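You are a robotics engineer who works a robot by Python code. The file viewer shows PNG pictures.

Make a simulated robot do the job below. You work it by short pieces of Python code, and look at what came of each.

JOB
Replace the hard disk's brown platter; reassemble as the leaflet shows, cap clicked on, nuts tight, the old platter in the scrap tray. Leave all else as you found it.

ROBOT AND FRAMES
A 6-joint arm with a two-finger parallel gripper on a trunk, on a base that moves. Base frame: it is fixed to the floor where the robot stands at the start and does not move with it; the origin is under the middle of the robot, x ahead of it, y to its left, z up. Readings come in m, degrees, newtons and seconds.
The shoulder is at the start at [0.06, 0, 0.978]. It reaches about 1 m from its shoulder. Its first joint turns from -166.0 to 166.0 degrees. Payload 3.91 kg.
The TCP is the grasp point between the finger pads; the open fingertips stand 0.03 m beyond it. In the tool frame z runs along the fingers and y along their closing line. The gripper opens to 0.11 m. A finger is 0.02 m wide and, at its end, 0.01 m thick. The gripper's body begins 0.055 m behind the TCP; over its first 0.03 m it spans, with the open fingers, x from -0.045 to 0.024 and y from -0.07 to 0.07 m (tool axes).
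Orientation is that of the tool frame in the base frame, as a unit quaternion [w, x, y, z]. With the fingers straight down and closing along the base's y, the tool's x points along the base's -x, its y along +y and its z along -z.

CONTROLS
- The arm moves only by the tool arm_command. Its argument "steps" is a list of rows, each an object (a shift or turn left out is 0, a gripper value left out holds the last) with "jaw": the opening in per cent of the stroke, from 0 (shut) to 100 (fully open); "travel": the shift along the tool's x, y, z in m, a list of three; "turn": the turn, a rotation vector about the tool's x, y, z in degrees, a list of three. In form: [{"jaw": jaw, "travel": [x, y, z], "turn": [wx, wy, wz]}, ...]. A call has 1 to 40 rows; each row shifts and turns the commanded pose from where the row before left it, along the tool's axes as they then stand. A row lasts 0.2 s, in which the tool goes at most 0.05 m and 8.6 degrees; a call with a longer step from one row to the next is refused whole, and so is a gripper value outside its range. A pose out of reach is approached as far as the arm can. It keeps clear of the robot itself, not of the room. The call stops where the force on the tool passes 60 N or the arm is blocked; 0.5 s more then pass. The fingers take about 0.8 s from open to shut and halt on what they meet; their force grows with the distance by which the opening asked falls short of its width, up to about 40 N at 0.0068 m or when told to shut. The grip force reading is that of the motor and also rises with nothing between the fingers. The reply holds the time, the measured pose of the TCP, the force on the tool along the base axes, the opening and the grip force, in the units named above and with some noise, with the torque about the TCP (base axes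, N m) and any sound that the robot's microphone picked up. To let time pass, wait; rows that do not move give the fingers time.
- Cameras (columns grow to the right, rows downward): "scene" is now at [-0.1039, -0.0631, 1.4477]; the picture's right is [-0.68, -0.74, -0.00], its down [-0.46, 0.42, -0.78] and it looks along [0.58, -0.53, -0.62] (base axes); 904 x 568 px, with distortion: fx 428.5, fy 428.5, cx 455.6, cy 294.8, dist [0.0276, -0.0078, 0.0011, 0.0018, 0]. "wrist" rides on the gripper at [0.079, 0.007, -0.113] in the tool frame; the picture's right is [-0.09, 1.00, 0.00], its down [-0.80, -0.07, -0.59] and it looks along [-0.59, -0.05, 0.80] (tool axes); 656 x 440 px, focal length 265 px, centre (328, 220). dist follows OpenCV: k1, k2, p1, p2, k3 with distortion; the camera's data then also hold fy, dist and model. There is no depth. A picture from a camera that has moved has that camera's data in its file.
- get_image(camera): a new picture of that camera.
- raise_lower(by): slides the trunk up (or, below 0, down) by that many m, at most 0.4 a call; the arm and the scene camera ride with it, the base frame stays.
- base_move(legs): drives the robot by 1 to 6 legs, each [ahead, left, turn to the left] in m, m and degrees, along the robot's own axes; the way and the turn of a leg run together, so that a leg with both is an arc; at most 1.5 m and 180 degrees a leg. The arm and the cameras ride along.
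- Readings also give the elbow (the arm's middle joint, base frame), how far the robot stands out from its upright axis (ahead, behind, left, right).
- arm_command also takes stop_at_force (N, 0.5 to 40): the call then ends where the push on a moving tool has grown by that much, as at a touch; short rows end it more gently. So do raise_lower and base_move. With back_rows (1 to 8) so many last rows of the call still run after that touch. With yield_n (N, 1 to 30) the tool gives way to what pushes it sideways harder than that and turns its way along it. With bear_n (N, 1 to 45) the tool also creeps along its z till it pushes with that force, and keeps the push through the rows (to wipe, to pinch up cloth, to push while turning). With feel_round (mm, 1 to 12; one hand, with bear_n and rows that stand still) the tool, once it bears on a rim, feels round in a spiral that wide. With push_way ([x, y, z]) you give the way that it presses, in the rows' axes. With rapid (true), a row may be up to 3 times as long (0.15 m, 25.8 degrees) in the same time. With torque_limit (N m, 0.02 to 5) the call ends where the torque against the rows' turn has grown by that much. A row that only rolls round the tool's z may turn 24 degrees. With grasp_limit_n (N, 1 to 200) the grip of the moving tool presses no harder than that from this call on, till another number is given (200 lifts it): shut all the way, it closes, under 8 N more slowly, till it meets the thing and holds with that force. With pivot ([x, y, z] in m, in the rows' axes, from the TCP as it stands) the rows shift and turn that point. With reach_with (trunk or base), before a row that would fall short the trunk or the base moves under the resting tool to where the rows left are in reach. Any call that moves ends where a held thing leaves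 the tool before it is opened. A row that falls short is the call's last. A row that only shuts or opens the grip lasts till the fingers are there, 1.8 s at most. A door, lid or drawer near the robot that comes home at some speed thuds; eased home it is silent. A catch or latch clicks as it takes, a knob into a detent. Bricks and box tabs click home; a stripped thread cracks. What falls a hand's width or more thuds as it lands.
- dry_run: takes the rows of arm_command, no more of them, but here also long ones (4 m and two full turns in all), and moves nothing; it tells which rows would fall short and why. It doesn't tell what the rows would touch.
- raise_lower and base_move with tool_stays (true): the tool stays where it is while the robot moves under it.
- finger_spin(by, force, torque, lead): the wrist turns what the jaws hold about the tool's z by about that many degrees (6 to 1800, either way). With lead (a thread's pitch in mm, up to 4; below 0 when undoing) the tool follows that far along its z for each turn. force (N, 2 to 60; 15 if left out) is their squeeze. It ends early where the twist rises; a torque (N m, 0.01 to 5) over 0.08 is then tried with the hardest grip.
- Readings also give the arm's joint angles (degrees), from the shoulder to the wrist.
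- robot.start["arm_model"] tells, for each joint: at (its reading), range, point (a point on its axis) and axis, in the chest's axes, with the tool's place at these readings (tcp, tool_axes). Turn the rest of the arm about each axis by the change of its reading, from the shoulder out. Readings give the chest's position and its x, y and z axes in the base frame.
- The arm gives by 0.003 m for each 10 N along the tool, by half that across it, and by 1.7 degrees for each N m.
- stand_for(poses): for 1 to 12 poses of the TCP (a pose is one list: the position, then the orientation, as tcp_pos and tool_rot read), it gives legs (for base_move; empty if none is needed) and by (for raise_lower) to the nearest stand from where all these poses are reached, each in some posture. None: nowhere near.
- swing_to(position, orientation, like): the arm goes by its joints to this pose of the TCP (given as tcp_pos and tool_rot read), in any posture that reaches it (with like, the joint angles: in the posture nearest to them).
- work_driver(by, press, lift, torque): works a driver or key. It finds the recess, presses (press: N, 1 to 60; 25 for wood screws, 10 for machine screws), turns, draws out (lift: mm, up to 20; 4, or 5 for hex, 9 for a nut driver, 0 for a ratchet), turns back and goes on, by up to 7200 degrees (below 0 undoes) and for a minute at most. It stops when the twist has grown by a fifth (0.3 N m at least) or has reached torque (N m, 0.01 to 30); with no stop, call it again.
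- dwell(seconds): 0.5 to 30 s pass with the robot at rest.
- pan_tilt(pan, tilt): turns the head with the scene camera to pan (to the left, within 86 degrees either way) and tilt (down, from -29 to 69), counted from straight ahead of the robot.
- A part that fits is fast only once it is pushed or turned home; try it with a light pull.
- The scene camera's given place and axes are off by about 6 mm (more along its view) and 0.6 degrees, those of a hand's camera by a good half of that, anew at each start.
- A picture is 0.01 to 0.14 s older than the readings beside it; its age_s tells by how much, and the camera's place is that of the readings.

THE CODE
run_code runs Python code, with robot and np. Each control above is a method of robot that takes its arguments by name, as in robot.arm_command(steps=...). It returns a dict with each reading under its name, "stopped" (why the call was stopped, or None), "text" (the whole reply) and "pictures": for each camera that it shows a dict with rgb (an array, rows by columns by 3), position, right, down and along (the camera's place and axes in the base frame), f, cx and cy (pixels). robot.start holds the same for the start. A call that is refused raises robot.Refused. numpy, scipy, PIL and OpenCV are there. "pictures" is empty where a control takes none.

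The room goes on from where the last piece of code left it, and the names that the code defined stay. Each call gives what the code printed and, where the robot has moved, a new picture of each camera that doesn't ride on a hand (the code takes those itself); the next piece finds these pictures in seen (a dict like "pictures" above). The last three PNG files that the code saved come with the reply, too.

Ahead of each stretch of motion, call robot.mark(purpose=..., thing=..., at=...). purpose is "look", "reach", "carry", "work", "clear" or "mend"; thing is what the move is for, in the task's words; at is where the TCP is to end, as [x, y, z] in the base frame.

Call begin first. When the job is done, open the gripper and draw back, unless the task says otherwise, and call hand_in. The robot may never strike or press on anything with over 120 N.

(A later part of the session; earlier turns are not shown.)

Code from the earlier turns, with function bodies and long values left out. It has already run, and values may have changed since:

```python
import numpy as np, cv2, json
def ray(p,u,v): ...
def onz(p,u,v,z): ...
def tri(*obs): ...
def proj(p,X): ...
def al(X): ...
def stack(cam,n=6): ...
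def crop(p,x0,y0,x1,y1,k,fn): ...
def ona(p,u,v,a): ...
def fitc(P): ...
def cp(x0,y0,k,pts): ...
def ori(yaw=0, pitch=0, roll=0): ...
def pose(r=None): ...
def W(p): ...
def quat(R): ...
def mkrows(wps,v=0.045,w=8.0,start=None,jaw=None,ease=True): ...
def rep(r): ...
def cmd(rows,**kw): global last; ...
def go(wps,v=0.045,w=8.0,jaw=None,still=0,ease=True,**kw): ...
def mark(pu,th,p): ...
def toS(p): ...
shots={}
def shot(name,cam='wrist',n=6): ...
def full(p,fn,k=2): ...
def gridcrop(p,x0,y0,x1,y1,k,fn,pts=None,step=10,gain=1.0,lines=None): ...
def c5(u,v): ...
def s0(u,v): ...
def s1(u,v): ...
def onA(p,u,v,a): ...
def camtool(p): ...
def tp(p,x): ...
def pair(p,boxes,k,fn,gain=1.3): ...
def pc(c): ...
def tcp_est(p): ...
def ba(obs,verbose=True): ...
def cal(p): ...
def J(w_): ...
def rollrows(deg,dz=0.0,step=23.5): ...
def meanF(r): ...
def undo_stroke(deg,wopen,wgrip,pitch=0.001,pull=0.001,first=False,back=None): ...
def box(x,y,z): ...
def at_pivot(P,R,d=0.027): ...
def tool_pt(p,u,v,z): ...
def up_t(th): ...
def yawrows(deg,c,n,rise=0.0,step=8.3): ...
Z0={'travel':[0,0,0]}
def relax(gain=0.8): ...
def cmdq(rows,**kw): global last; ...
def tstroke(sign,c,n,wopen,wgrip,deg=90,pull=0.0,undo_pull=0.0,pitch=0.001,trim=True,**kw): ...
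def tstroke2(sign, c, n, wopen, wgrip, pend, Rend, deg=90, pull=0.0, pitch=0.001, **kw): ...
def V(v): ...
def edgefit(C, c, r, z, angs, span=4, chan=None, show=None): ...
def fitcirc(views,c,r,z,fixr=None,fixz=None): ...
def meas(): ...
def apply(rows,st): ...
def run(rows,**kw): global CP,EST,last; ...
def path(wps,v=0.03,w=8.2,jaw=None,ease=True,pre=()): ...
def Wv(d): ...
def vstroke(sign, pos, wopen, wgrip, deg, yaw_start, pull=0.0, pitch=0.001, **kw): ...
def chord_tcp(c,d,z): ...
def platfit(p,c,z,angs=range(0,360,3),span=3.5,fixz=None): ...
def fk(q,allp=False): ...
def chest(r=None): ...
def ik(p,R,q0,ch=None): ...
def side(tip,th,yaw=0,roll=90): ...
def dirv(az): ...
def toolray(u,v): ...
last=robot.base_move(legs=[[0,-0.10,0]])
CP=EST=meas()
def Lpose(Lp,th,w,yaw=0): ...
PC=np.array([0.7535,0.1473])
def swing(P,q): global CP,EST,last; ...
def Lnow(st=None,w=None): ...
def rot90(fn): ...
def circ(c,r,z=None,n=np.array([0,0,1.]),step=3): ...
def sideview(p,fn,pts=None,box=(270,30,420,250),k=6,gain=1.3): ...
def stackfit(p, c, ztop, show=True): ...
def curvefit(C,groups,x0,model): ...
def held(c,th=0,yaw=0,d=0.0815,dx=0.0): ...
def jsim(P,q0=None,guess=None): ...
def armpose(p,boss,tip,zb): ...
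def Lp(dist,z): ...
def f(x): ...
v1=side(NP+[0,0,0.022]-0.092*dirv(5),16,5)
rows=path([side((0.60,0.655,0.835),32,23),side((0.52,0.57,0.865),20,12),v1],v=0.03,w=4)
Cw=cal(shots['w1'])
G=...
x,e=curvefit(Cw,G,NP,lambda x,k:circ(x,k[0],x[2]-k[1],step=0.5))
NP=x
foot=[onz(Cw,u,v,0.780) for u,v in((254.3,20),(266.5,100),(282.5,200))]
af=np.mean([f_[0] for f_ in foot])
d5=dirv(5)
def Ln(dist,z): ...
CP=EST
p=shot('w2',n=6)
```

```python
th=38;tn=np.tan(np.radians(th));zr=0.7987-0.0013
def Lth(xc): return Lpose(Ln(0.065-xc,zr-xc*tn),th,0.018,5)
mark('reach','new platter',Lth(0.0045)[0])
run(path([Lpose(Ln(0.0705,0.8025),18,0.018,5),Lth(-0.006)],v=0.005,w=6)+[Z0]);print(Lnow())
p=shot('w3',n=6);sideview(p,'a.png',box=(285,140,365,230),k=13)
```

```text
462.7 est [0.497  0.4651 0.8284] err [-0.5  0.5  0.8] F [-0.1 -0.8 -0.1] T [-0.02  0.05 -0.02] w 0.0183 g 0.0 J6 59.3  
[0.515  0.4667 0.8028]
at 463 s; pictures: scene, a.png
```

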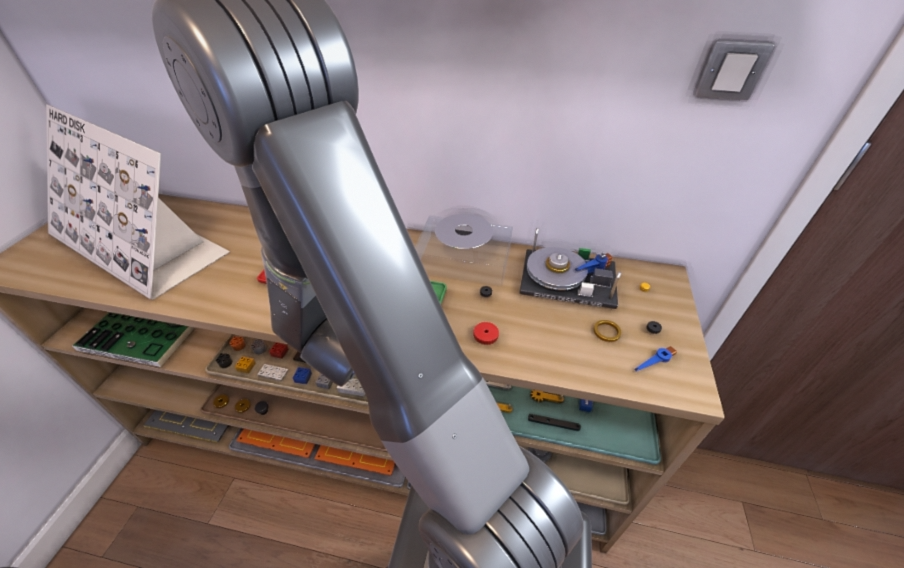

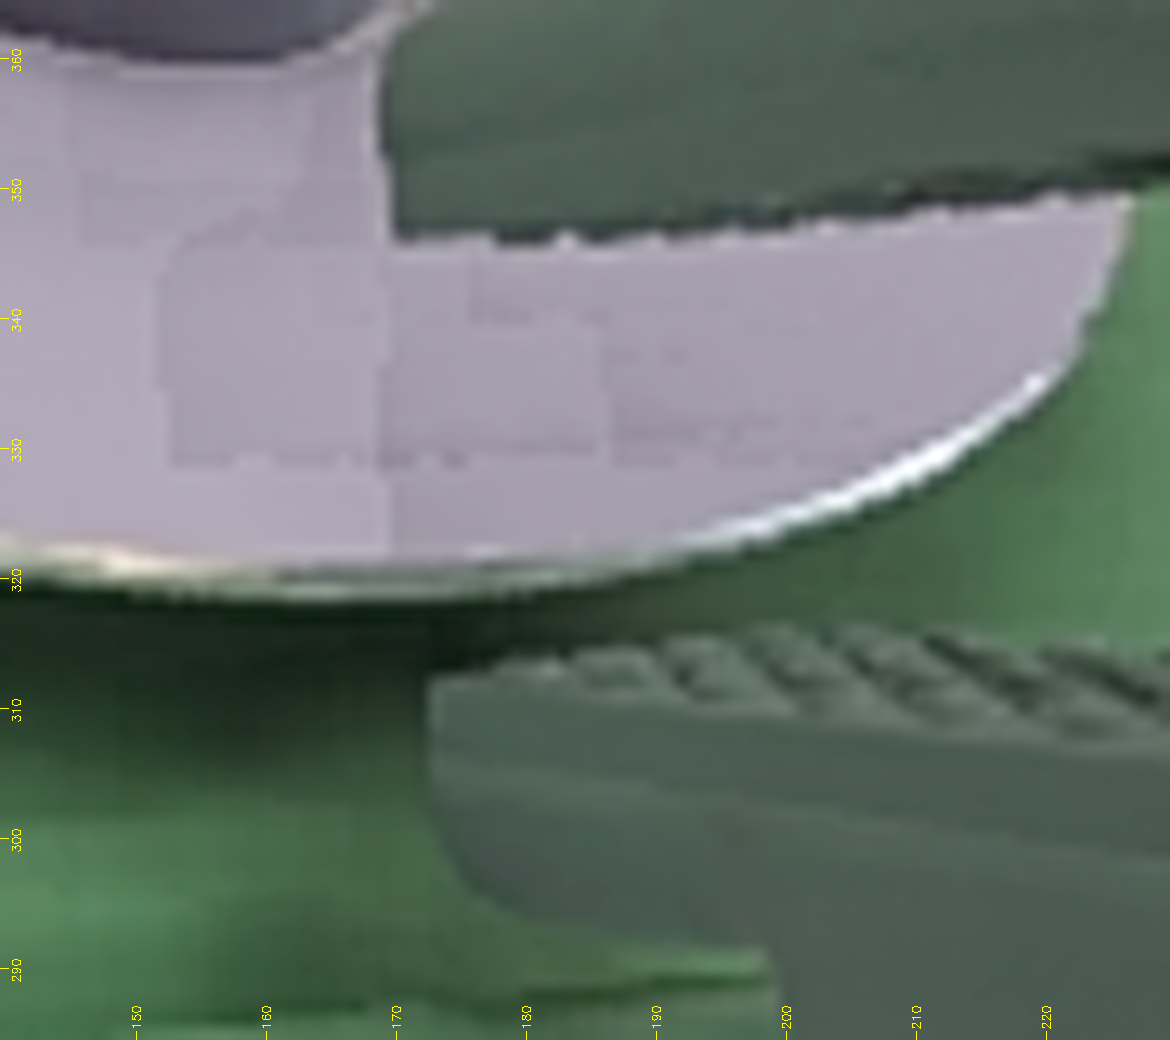

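```python
r=run([V((0,0.001,0.003)),V((0,0,0.003)),V((0,0,0.003)),V((0,0,0.002)),V((0,0,0.002)),Z0],stop_at_force=2);print(Lnow())
p=shot('w4',n=6);sideview(p,'a.png',box=(285,140,365,240),k=12)
```

```text
464.0 est [0.5079 0.4669 0.8212] err [-0.2  1.2  0.5] F [-0.4 -0.8  0.2] T [-0.02  0.01 -0.03] w 0.0183 g 0.0 J6 59.3  
[0.5257 0.4685 0.7954]
at 464 s; pictures: scene, a.png
```

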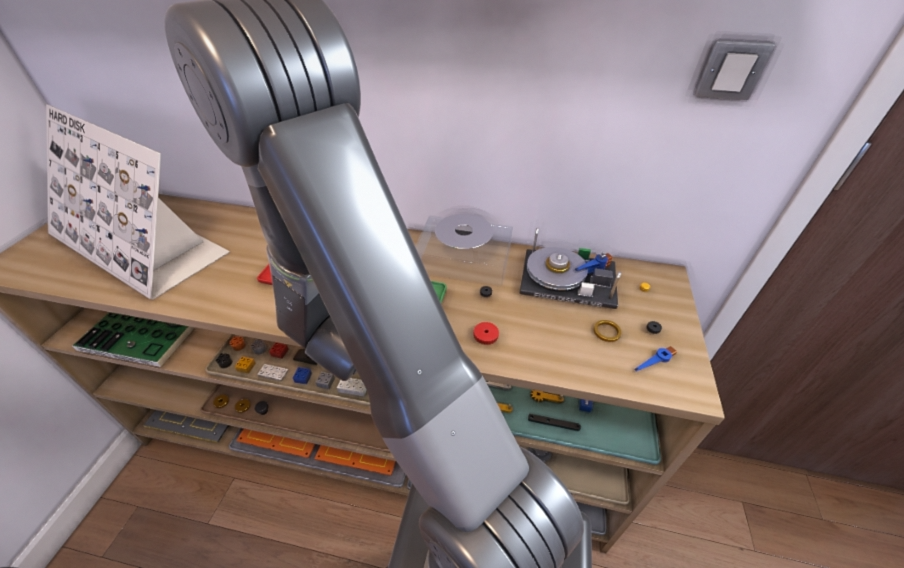

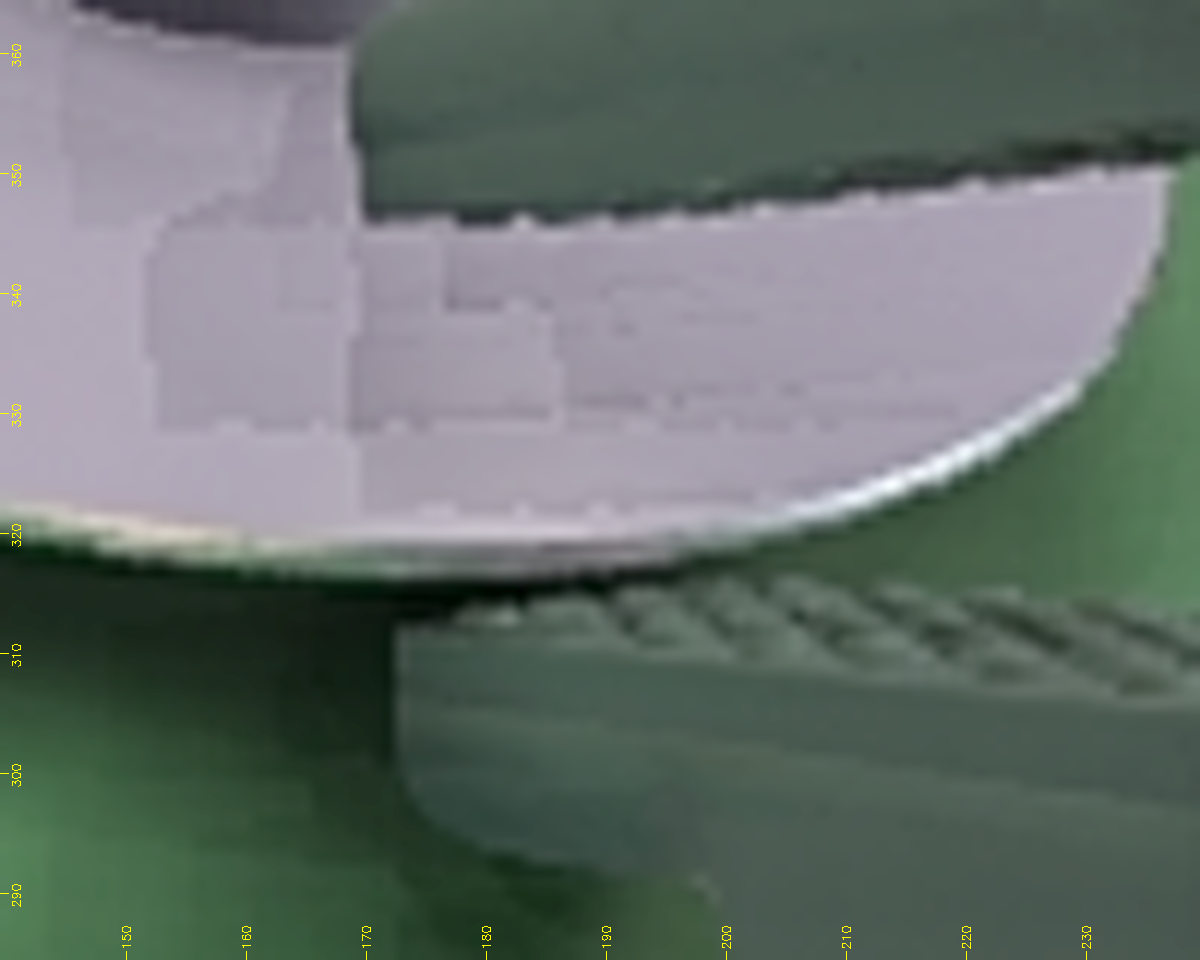

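```python
mark('reach','new platter',Lpose(Ln(0.0515,0.8065),5.5,0.018,5)[0])
wps=[Lpose(Ln(0.0575,0.8003),38,0.018,5)]+[Lpose(Ln(0.0575-0.006*s_,0.8003+0.0062*min(1,s_*1.15)),38-32.5*s_,0.018,5) for s_ in np.linspace(0.125,1,8)]
r=run(path(wps,v=0.002,w=4.5)+[Z0],stop_at_force=3);print(Lnow())
p=shot('w5',n=6);sideview(p,'a.png',box=(260,20,400,260),k=6)
```

```text
466.9 est [0.5059 0.4648 0.8181] err [-0.1 -0.5 -0.3] F [-1.2 -0.3 -0.1] T [ 0.    0.01 -0.04] w 0.0186 g 0.2 J6 87.9  
[0.5348 0.4676 0.806 ]
at 467 s; pictures: scene, a.png
```

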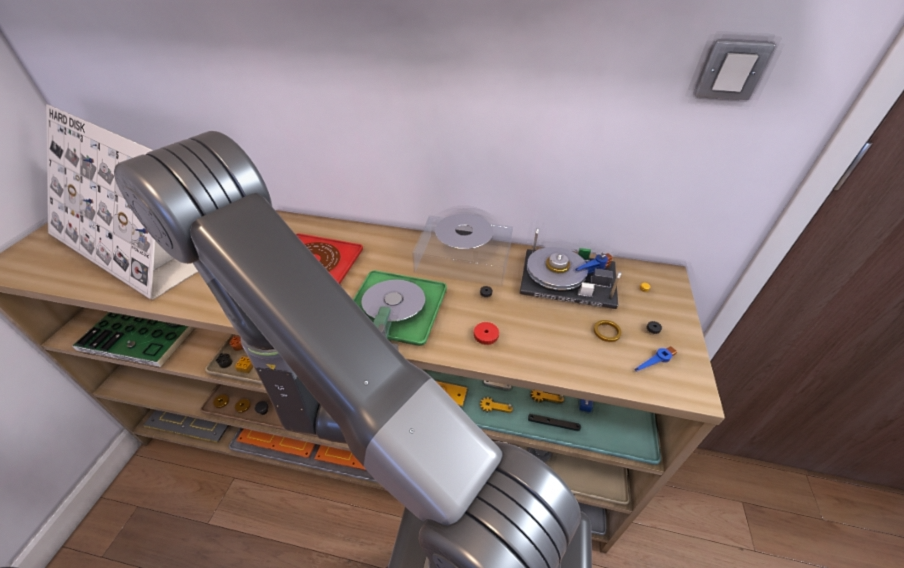

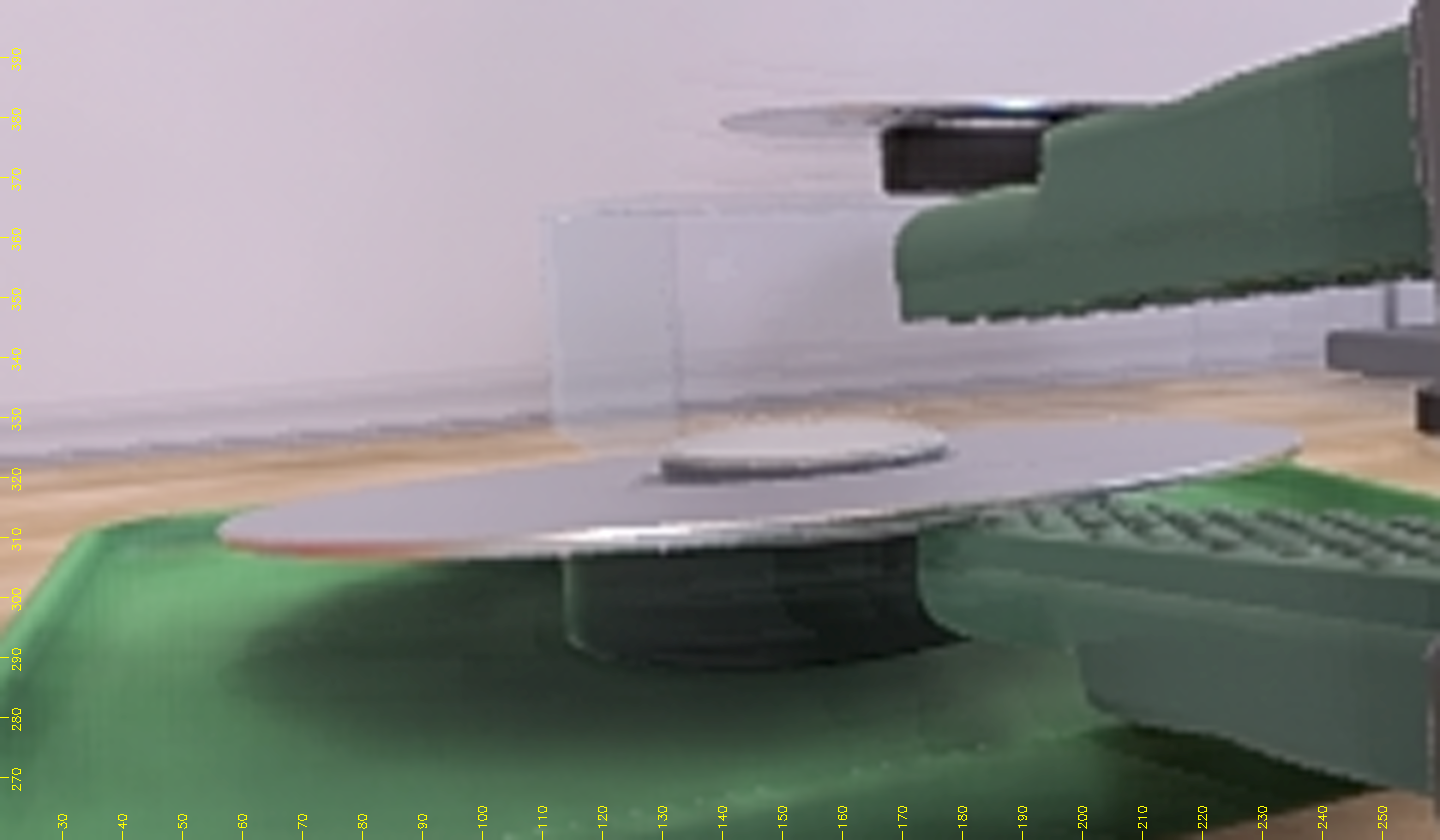

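```python
def tangent_centre(uvL,uvR):
    # centre (x,z in the tool frame) of a 130 mm disc that lies along the tool's x-z plane, from its two outline tangents
    A_=[];b_=[]
    for uv,sg in((uvL,-1),(uvR,1)):
        o,d=toolray(*uv);d2=d[[0,2]]/np.linalg.norm(d[[0,2]]);n=np.array([d2[1],-d2[0]])*sg
        A_.append(n);b_.append(n@o[[0,2]]+0.065)
    return np.linalg.solve(np.array(A_),np.array(b_))
print('top',tangent_centre((312.7,51.3),(327.7,233.3)),'brown',tangent_centre((312.5,53.8),(326.7,238)),'new',tangent_centre((311.3,55.8),(326.2,236.3)))
mark('carry','new platter',held((*PC,0.827),4)[0])
run([{'jaw':J(0.011)},V((0,-0.002,0)),{'jaw':J(0.005),'travel':[0,-0.002,0]},{'jaw':0.0},Z0])
t,R=CP;c0=t+0.0815*R[:,2]
r=run(path([held(c0+[0,0,0.02],4,5)],v=0.006,w=1.5,ease=False),stop_at_force=5)
p=shot('w6',n=8);sideview(p,'a.png',box=(260,20,400,260),k=6)
Sn=toS(stack('scene',8));crop(Sn,345,260,445,350,10,'b.png')
```

```text
top [0.0002 0.0876] brown [-0.0009  0.0834] new [-0.0022  0.087 ]
469.3 est [0.5052 0.4652 0.8131] err [-0.4  0.  -1.1] F [-0.1  0.1  0.2] T [-0.04  0.06 -0.01] w 0.0011 g 40.2 J6 88.0  
470.4 est [0.5056 0.4658 0.8326] err [0.3 0.4 0.8] F [ 0.2 -0.7 -0.7] T [-0.    0.04 -0.01] w 0.0011 g 39.9 J6 86.3
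at 470 s; pictures: scene, a.png, b.png
```

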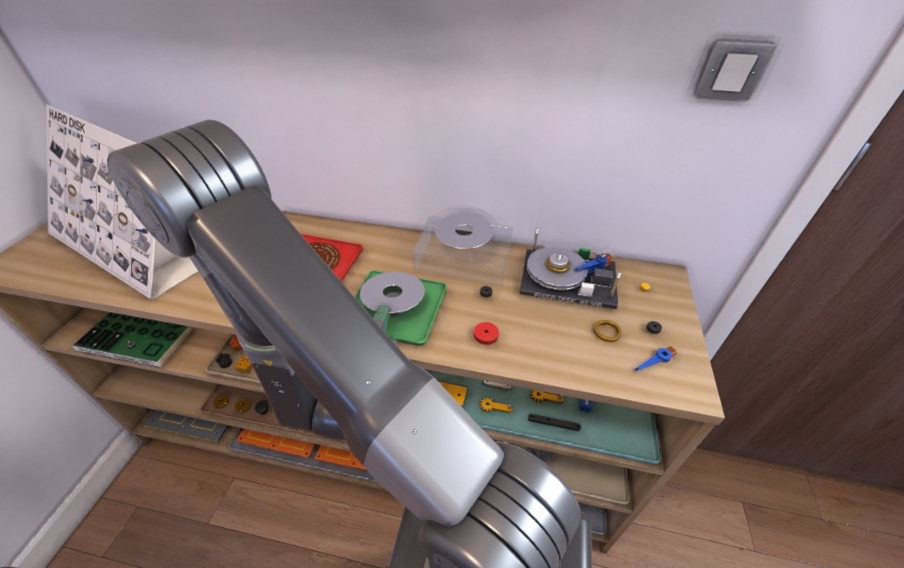

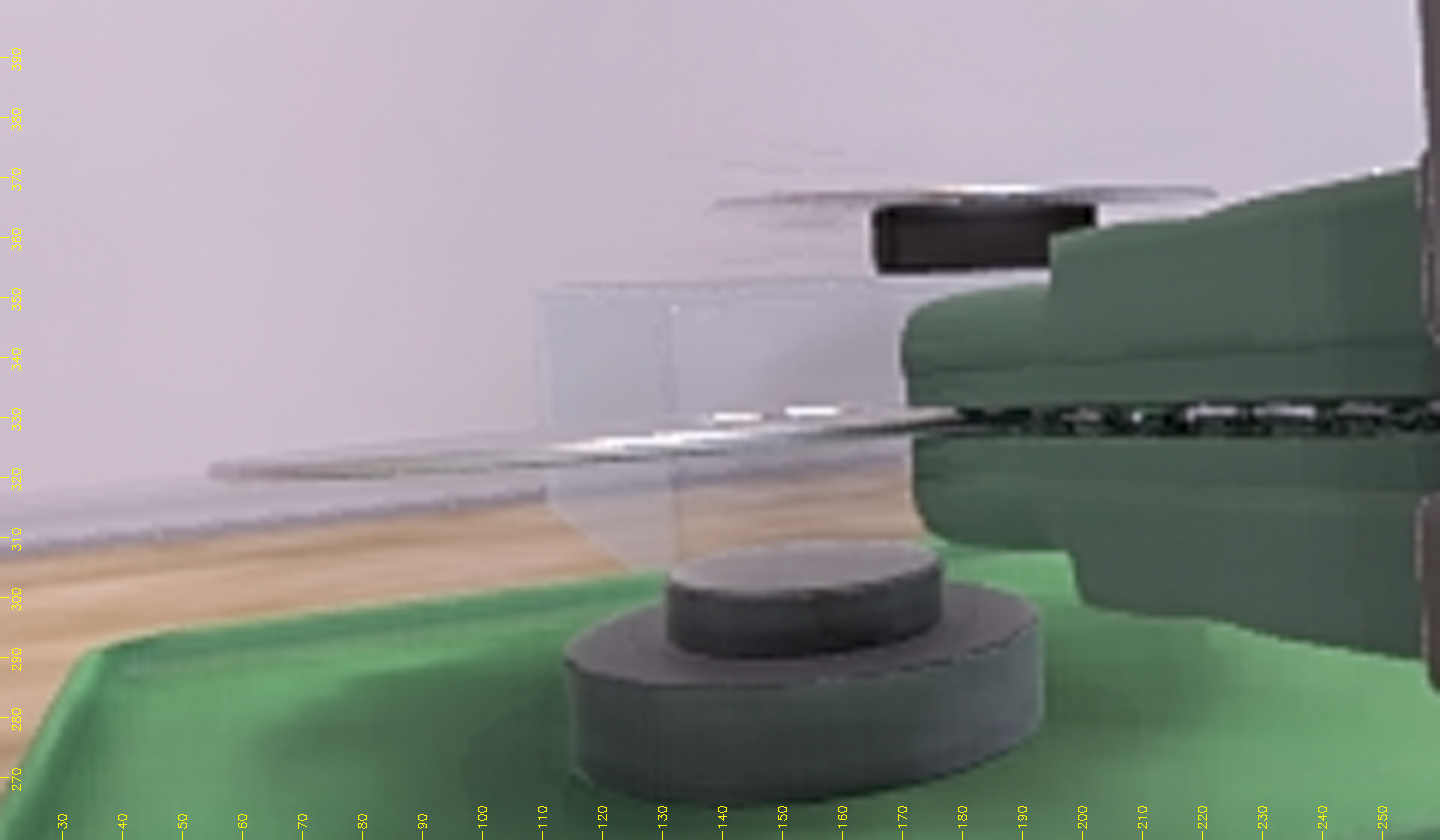

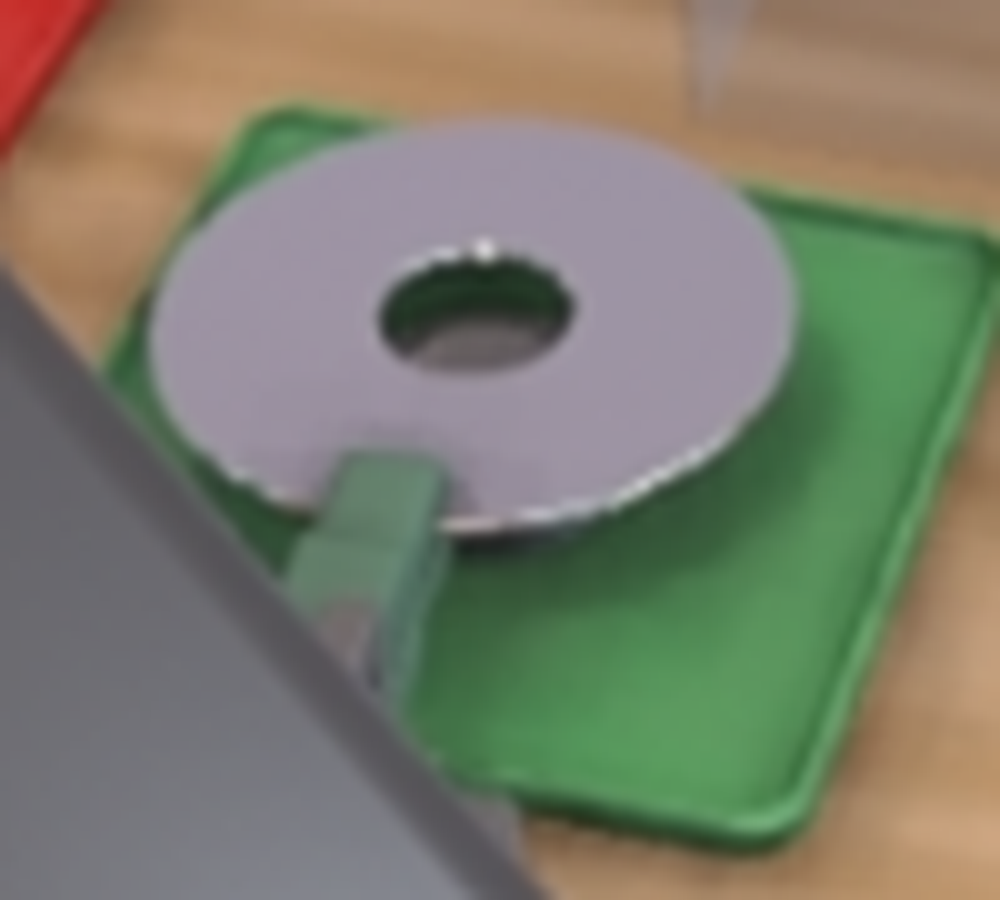

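```python
t,R=EST
def onplane(C,u,v,P,n):
    o,d=ray(C,u,v);return o+d*((P-o)@n)/(d@n)
def sc(pts): return cp(345,260,10,pts)
rim=sc([(150,340),(798,305),(510,119),(300,160),(700,162),(620,503),(740,420),(220,463),(185,235)])
Pp=np.array([R.T@(onplane(Sn,u,v,t+0.001*R[:,1],R[:,1])-t) for u,v in rim])[:,[0,2]]
print('rim',fitc(Pp))
print('tip top corners',[R.T@(onplane(Sn,u,v,t+0.0095*R[:,1],R[:,1])-t) for u,v in sc([(345,453),(440,456)])],'step',[R.T@(onplane(Sn,u,v,t+0.0155*R[:,1],R[:,1])-t) for u,v in sc([(300,538),(395,546)])])
```

```text
rim (array([0.0065, 0.0824, 0.0653]), np.float64(0.000893132997048197))
tip top corners [array([0.0183, 0.0095, 0.0282]), array([0.0001, 0.0095, 0.0298])] step [array([ 0.0183,  0.0155, -0.0023]), array([ 0.0002,  0.0155, -0.0021])]
at 470 s; pictures: none, as the robot has not moved
```

```python
HD,HX=0.0852,-0.0018
HUB=np.array([0.7540,0.1475])
def heldN(c,th=0,yaw=0): return held(c,th,yaw,HD,HX)
rows=path([heldN((0.595,0.465,0.875),3,5),heldN((0.66,0.30,0.897),2,3),heldN((0.745,0.157,0.892),1,0),heldN((*HUB,0.875),1),heldN((*HUB,0.853),1)],v=0.035,w=4)
print(robot.dry_run(steps=rows)['text']);run(rows+[Z0])
p=shot('w7',n=10);sideview(p,'a.png',box=(240,30,370,260),k=6.5,pts=np.vstack([circ(HUB,0.065,0.816),circ(HUB,0.0195,0.835,step=10)]))
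```

```text
every row is in reach
474.1 est [0.668  0.1482 0.8553] err [-0.8 -1.1  0.8] F [ 0.6 -0.1 -1. ] T [-0.02  0.03  0.02] w 0.0011 g 40.1 J6 90.3
at 474 s; pictures: scene, a.png
```

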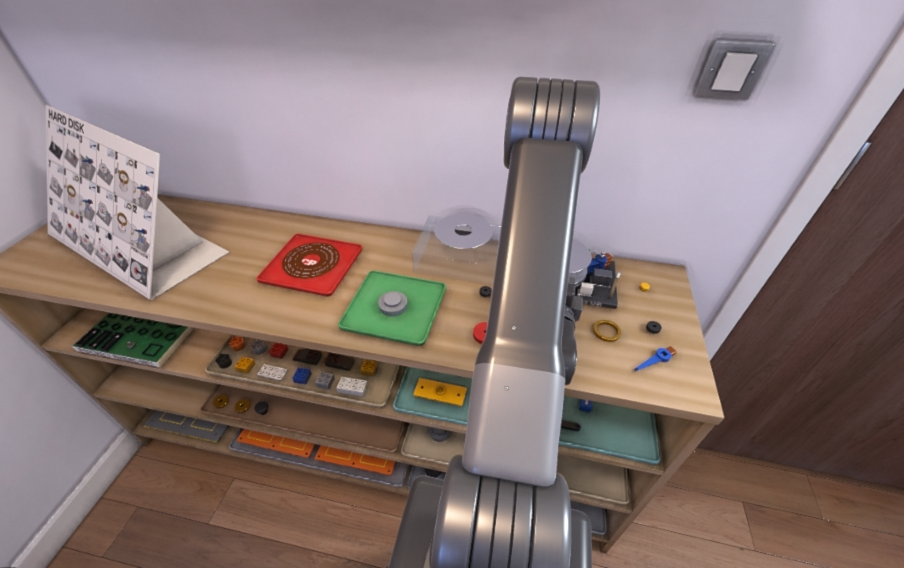

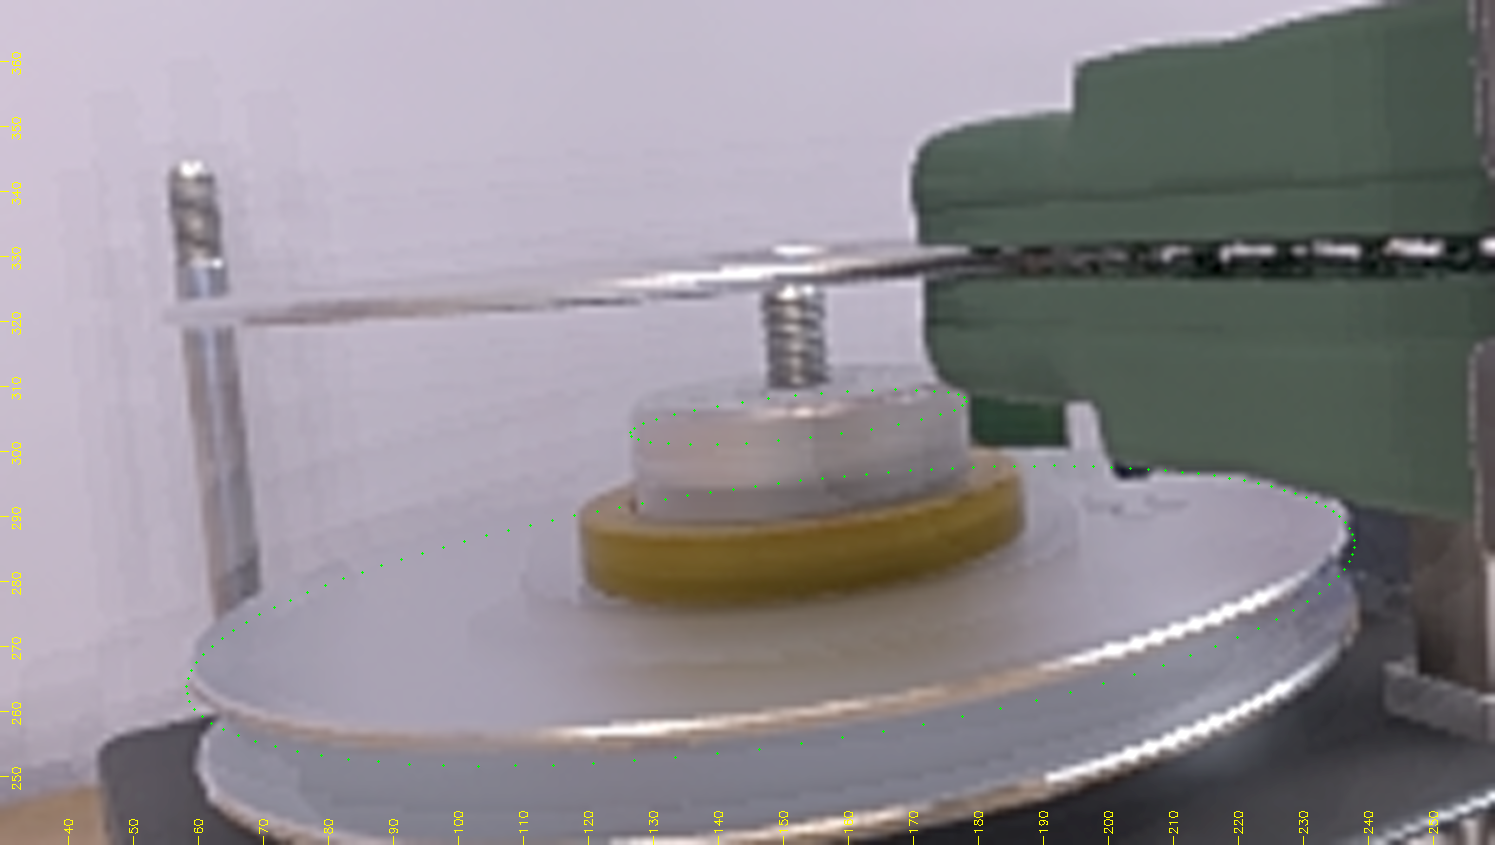

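```python
def hub_tool(p,uvL,uvR,r=0.065):
    # hub axis in the shelf frame from the two upright tangent planes of the stack
    C=cal(p);A_=[];b_=[]
    for uv,sg in((uvL,1),(uvR,-1)):
        o,d=ray(C,*uv);d2=d[:2]/np.linalg.norm(d[:2]);n=np.array([d2[1],-d2[0]])*sg;A_.append(n);b_.append(n@o[:2]+r)
    return np.linalg.solve(np.array(A_),np.array(b_))
def lefttan_off(p,uv,c,r=0.065):
    C=cal(p);o,d=ray(C,*uv);d2=d[:2]/np.linalg.norm(d[:2]);n=np.array([d2[1],-d2[0]]);return n@(c-o[:2])-r
pair([shots['w7']]*3,[(255,50,280,70),(275,228,300,248),(308,45,333,65)],20,'a.png')
h=hub_tool(shots['w7'],(266,58.7),(287,237.0));t,R=cal(shots['w7'])['est'];c=(t+HD*R[:,2]+HX*R[:,0])[:2]
print('hub',h,'held',c,'left tangent off',lefttan_off(shots['w7'],(320.5,54.5),c))
print('brown check',hub_tool(shots['b6'],(255,59.3),(278,240.7)),(lambda t,R:t+0.0828*R[:,2])(*cal(shots['b6'])['est']))
```

```text
hub [0.7556 0.147 ] held [0.7532 0.1462] left tangent off -6.379035852491222e-05
brown check [0.7544 0.1472] [0.7533 0.1476 0.8598]
at 474 s; pictures: a.png
```

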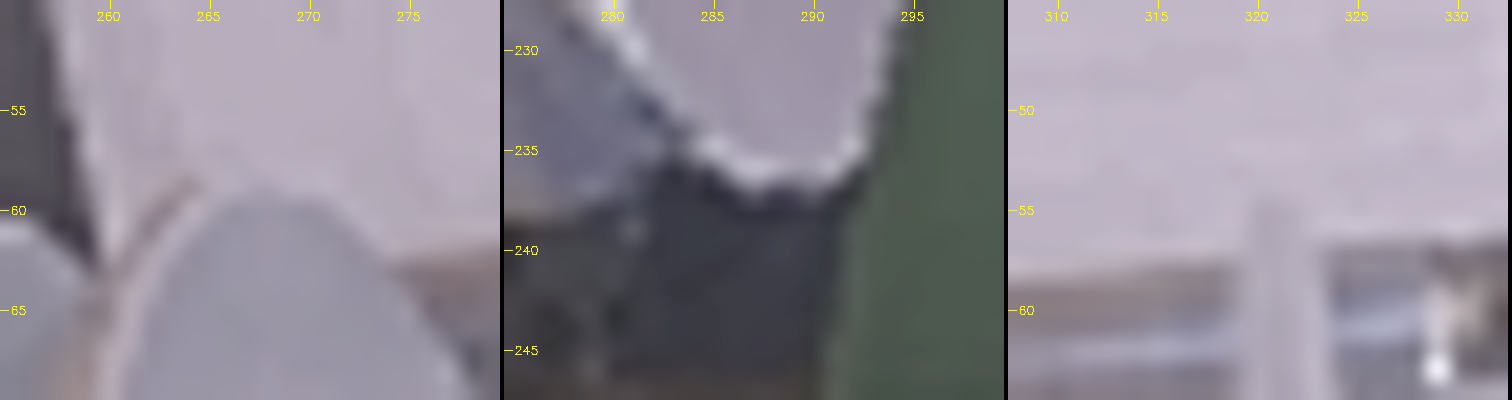

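```python
CP=EST
cN=np.array([0.7544,0.1470])
r=run(path([heldN((*cN,0.844),3.5),heldN((*cN,0.8405),4)],v=0.004,w=1.2,ease=False)+[Wv((0,0,-0.0015))]*9+[Wv((0,0,0.0002))],stop_at_force=2.0,back_rows=1)
print('centre',EST[0]+HD*EST[1][:,2]+HX*EST[1][:,0],'tool F',EST[1].T@meanF(last))
p=shot('w8',n=8);sideview(p,'a.png',box=(260,20,400,260),k=6)
```

```text
476.3 est [0.6689 0.1501 0.841 ] err [0.9 1.3 7.9] F [-2.5  0.6 -0.1] T [-0.01  0.04 -0.03] w 0.0011 g 40.1 J6 89.7  ['a touch in row 7; it went on from row 13']
centre [0.7539 0.1485 0.8351] tool F [ 0.6104 -0.2732 -2.5105]
at 476 s; pictures: scene, a.png
```

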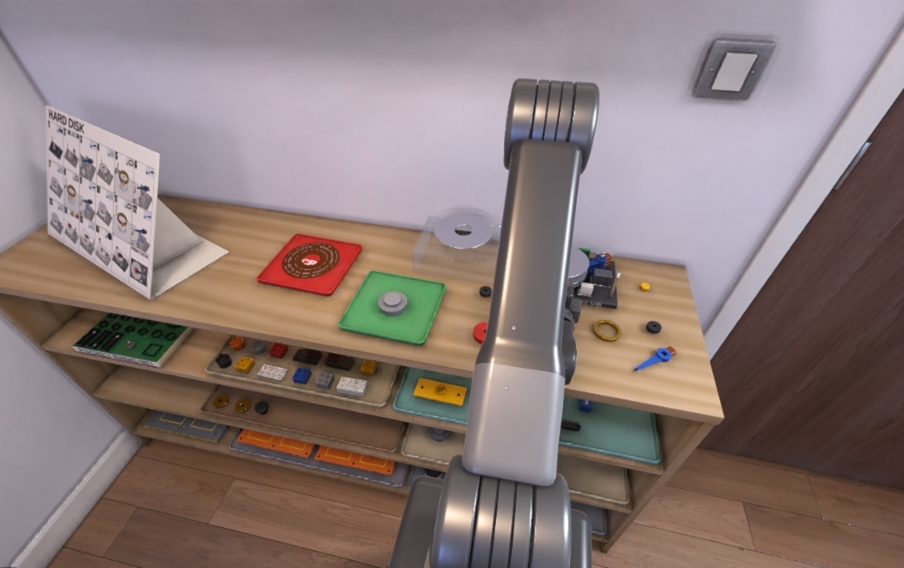

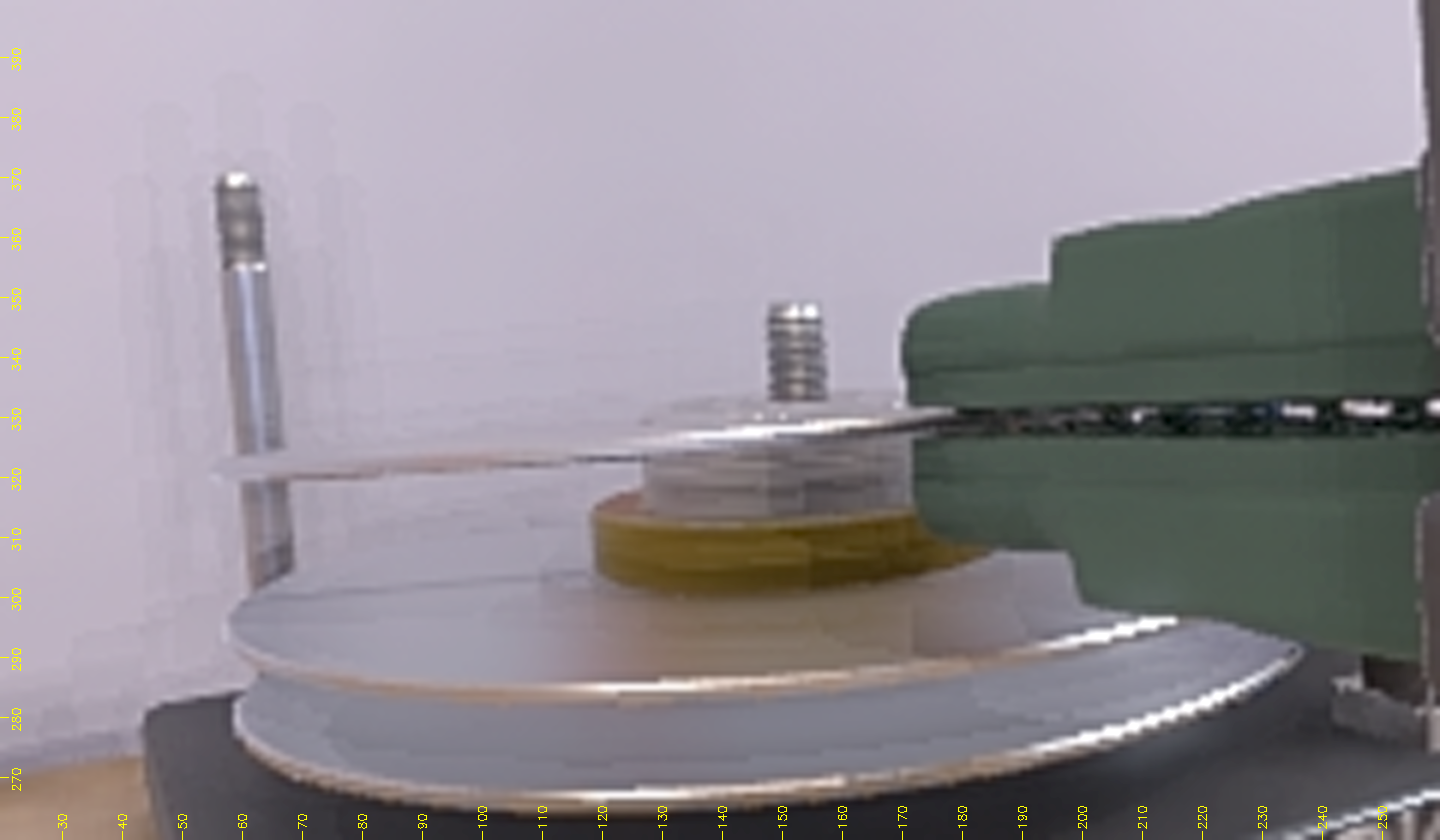

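```python
p=shot('n9')
print(p['tcp'])
from PIL import Image
Image.fromarray(p['rgb'].astype(np.uint8)).rotate(-90,expand=True).resize((880,1312),Image.LANCZOS).save('w.png')
sideview(p,'sv.png')
s=shot('s9','scene',4)
Image.fromarray(s['rgb'].astype(np.uint8)).resize((1808,1136),Image.LANCZOS).save('s.png')
```

```text
(array([0.6695, 0.1504, 0.8404]), array([[-0.0017,  0.0693,  0.9976],
       [ 1.    ,  0.0025,  0.0016],
       [-0.0024,  0.9976, -0.0693]]))
at 476 s; pictures: w.png, sv.png, s.png
```

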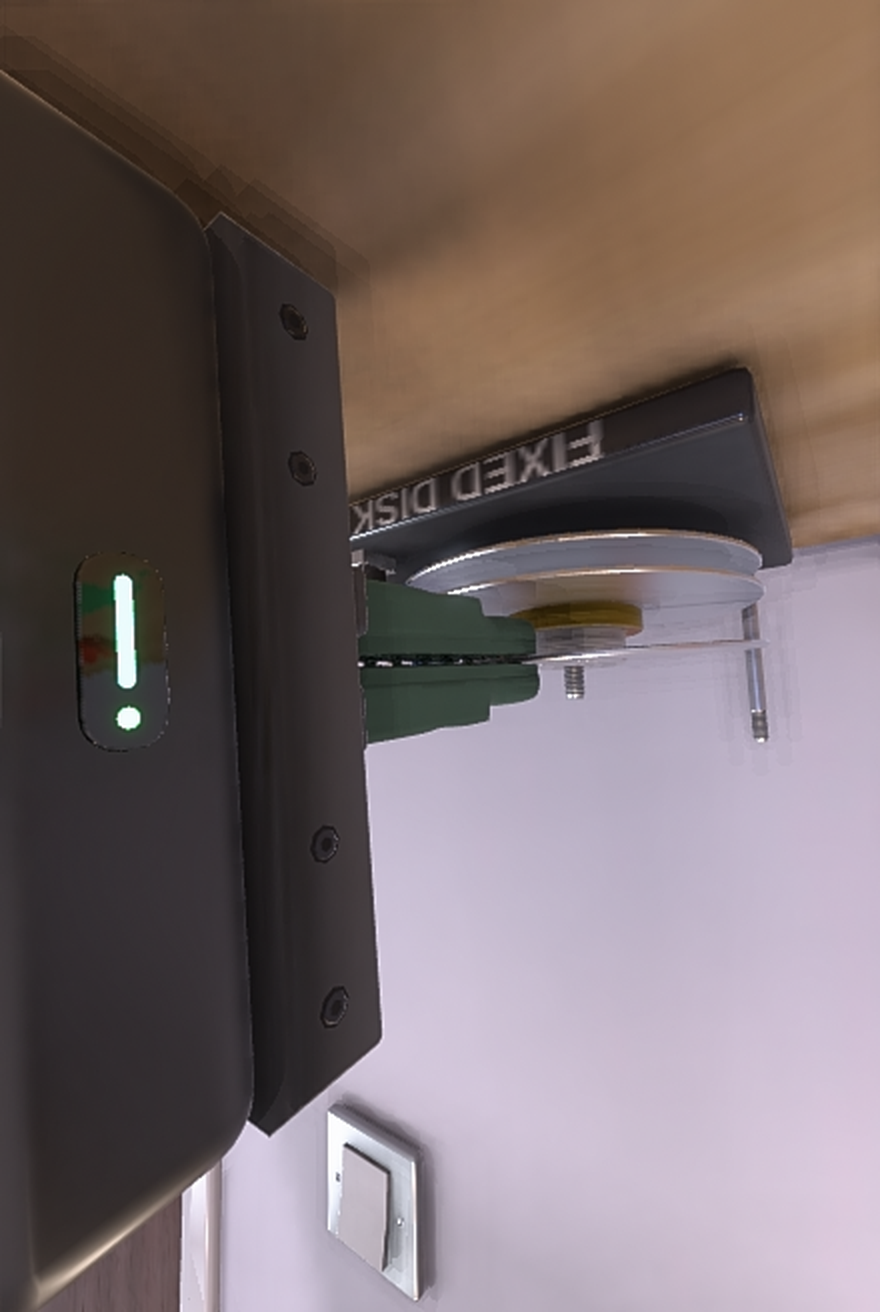

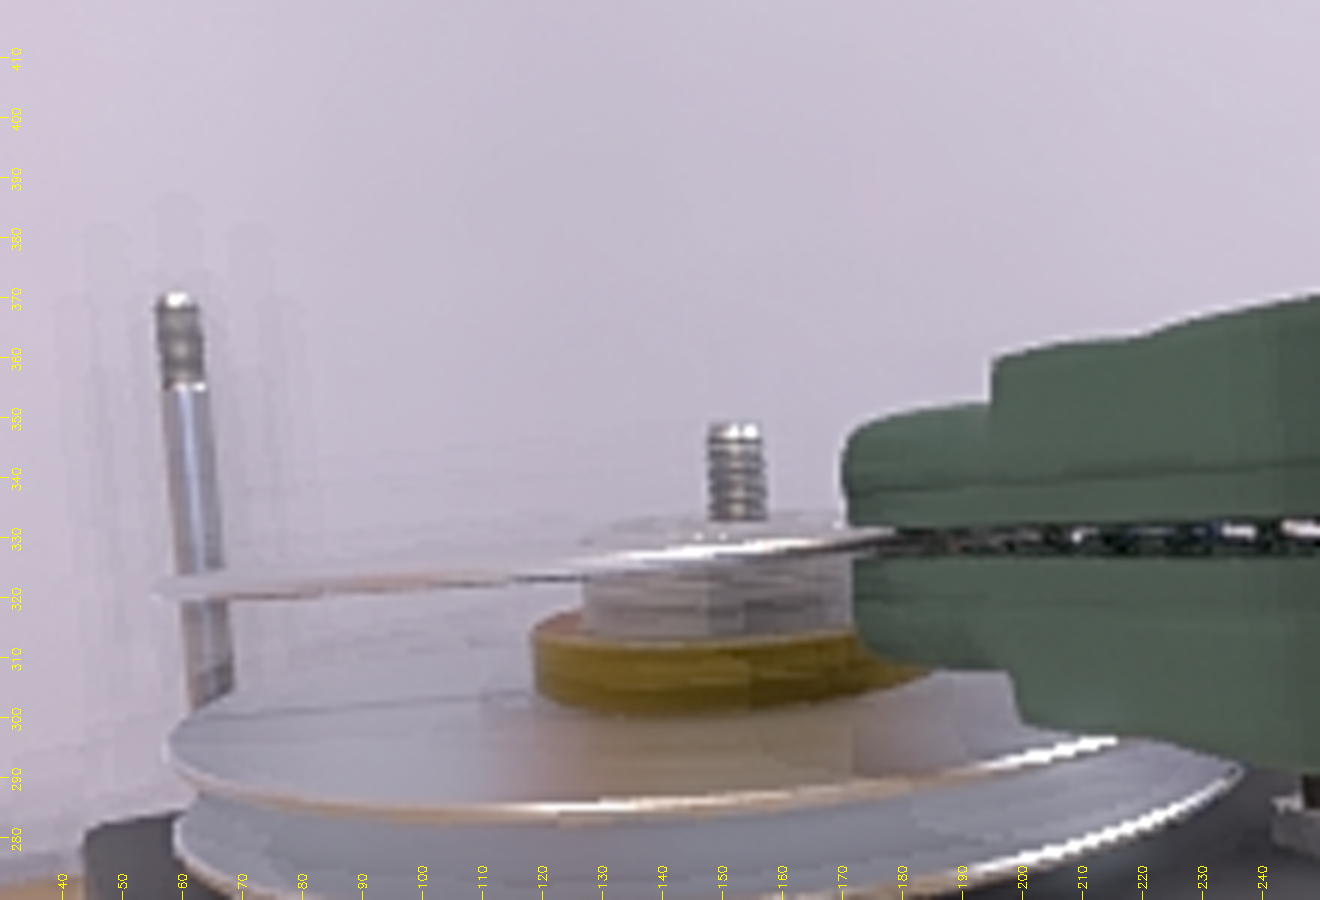

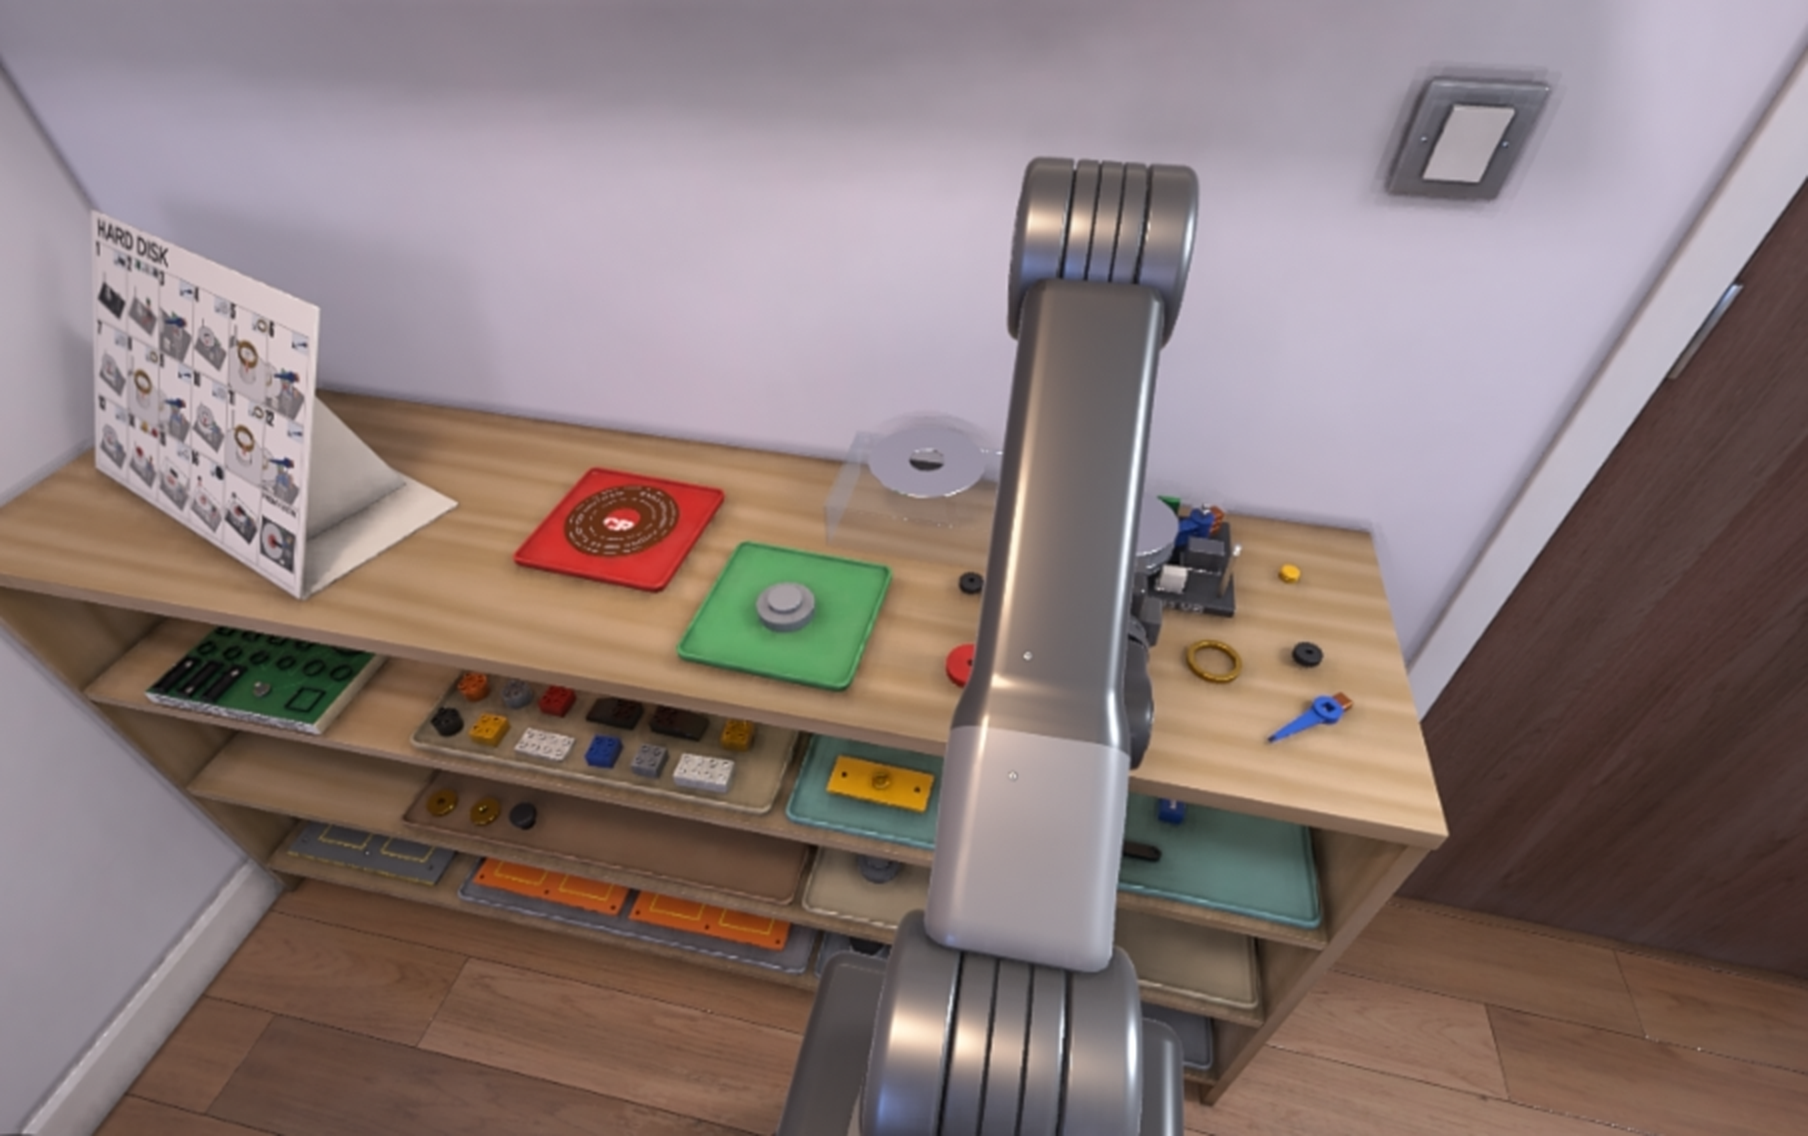

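```python
mark('carry','new platter onto the hub',(0.6686,0.1503,0.835))
rows=[Wv((-0.0009,0.0002,-0.0005))]+[Wv((0,0,-0.001))]*6+[Z0]*2
run(rows,stop_at_force=3)
p=shot('n10');sideview(p,'sv.png')
```

```text
478.5 est [0.668  0.1491 0.8361] err [-0.7 -1.1  1.6] F [ 0.6 -0.3 -0.5] T [-0.01  0.04 -0.05] w 0.0011 g 40.0 J6 89.8 stopped in row 8: the force on the tool changed by as much as was asked; the commanded pose now lies on the row's line, as far along as the tool got ["stopped in row 8: the force on the tool changed by as much as was asked; the commanded pose now lies on the row's line, as far along as the tool got"]
at 478 s; pictures: scene, sv.png
```

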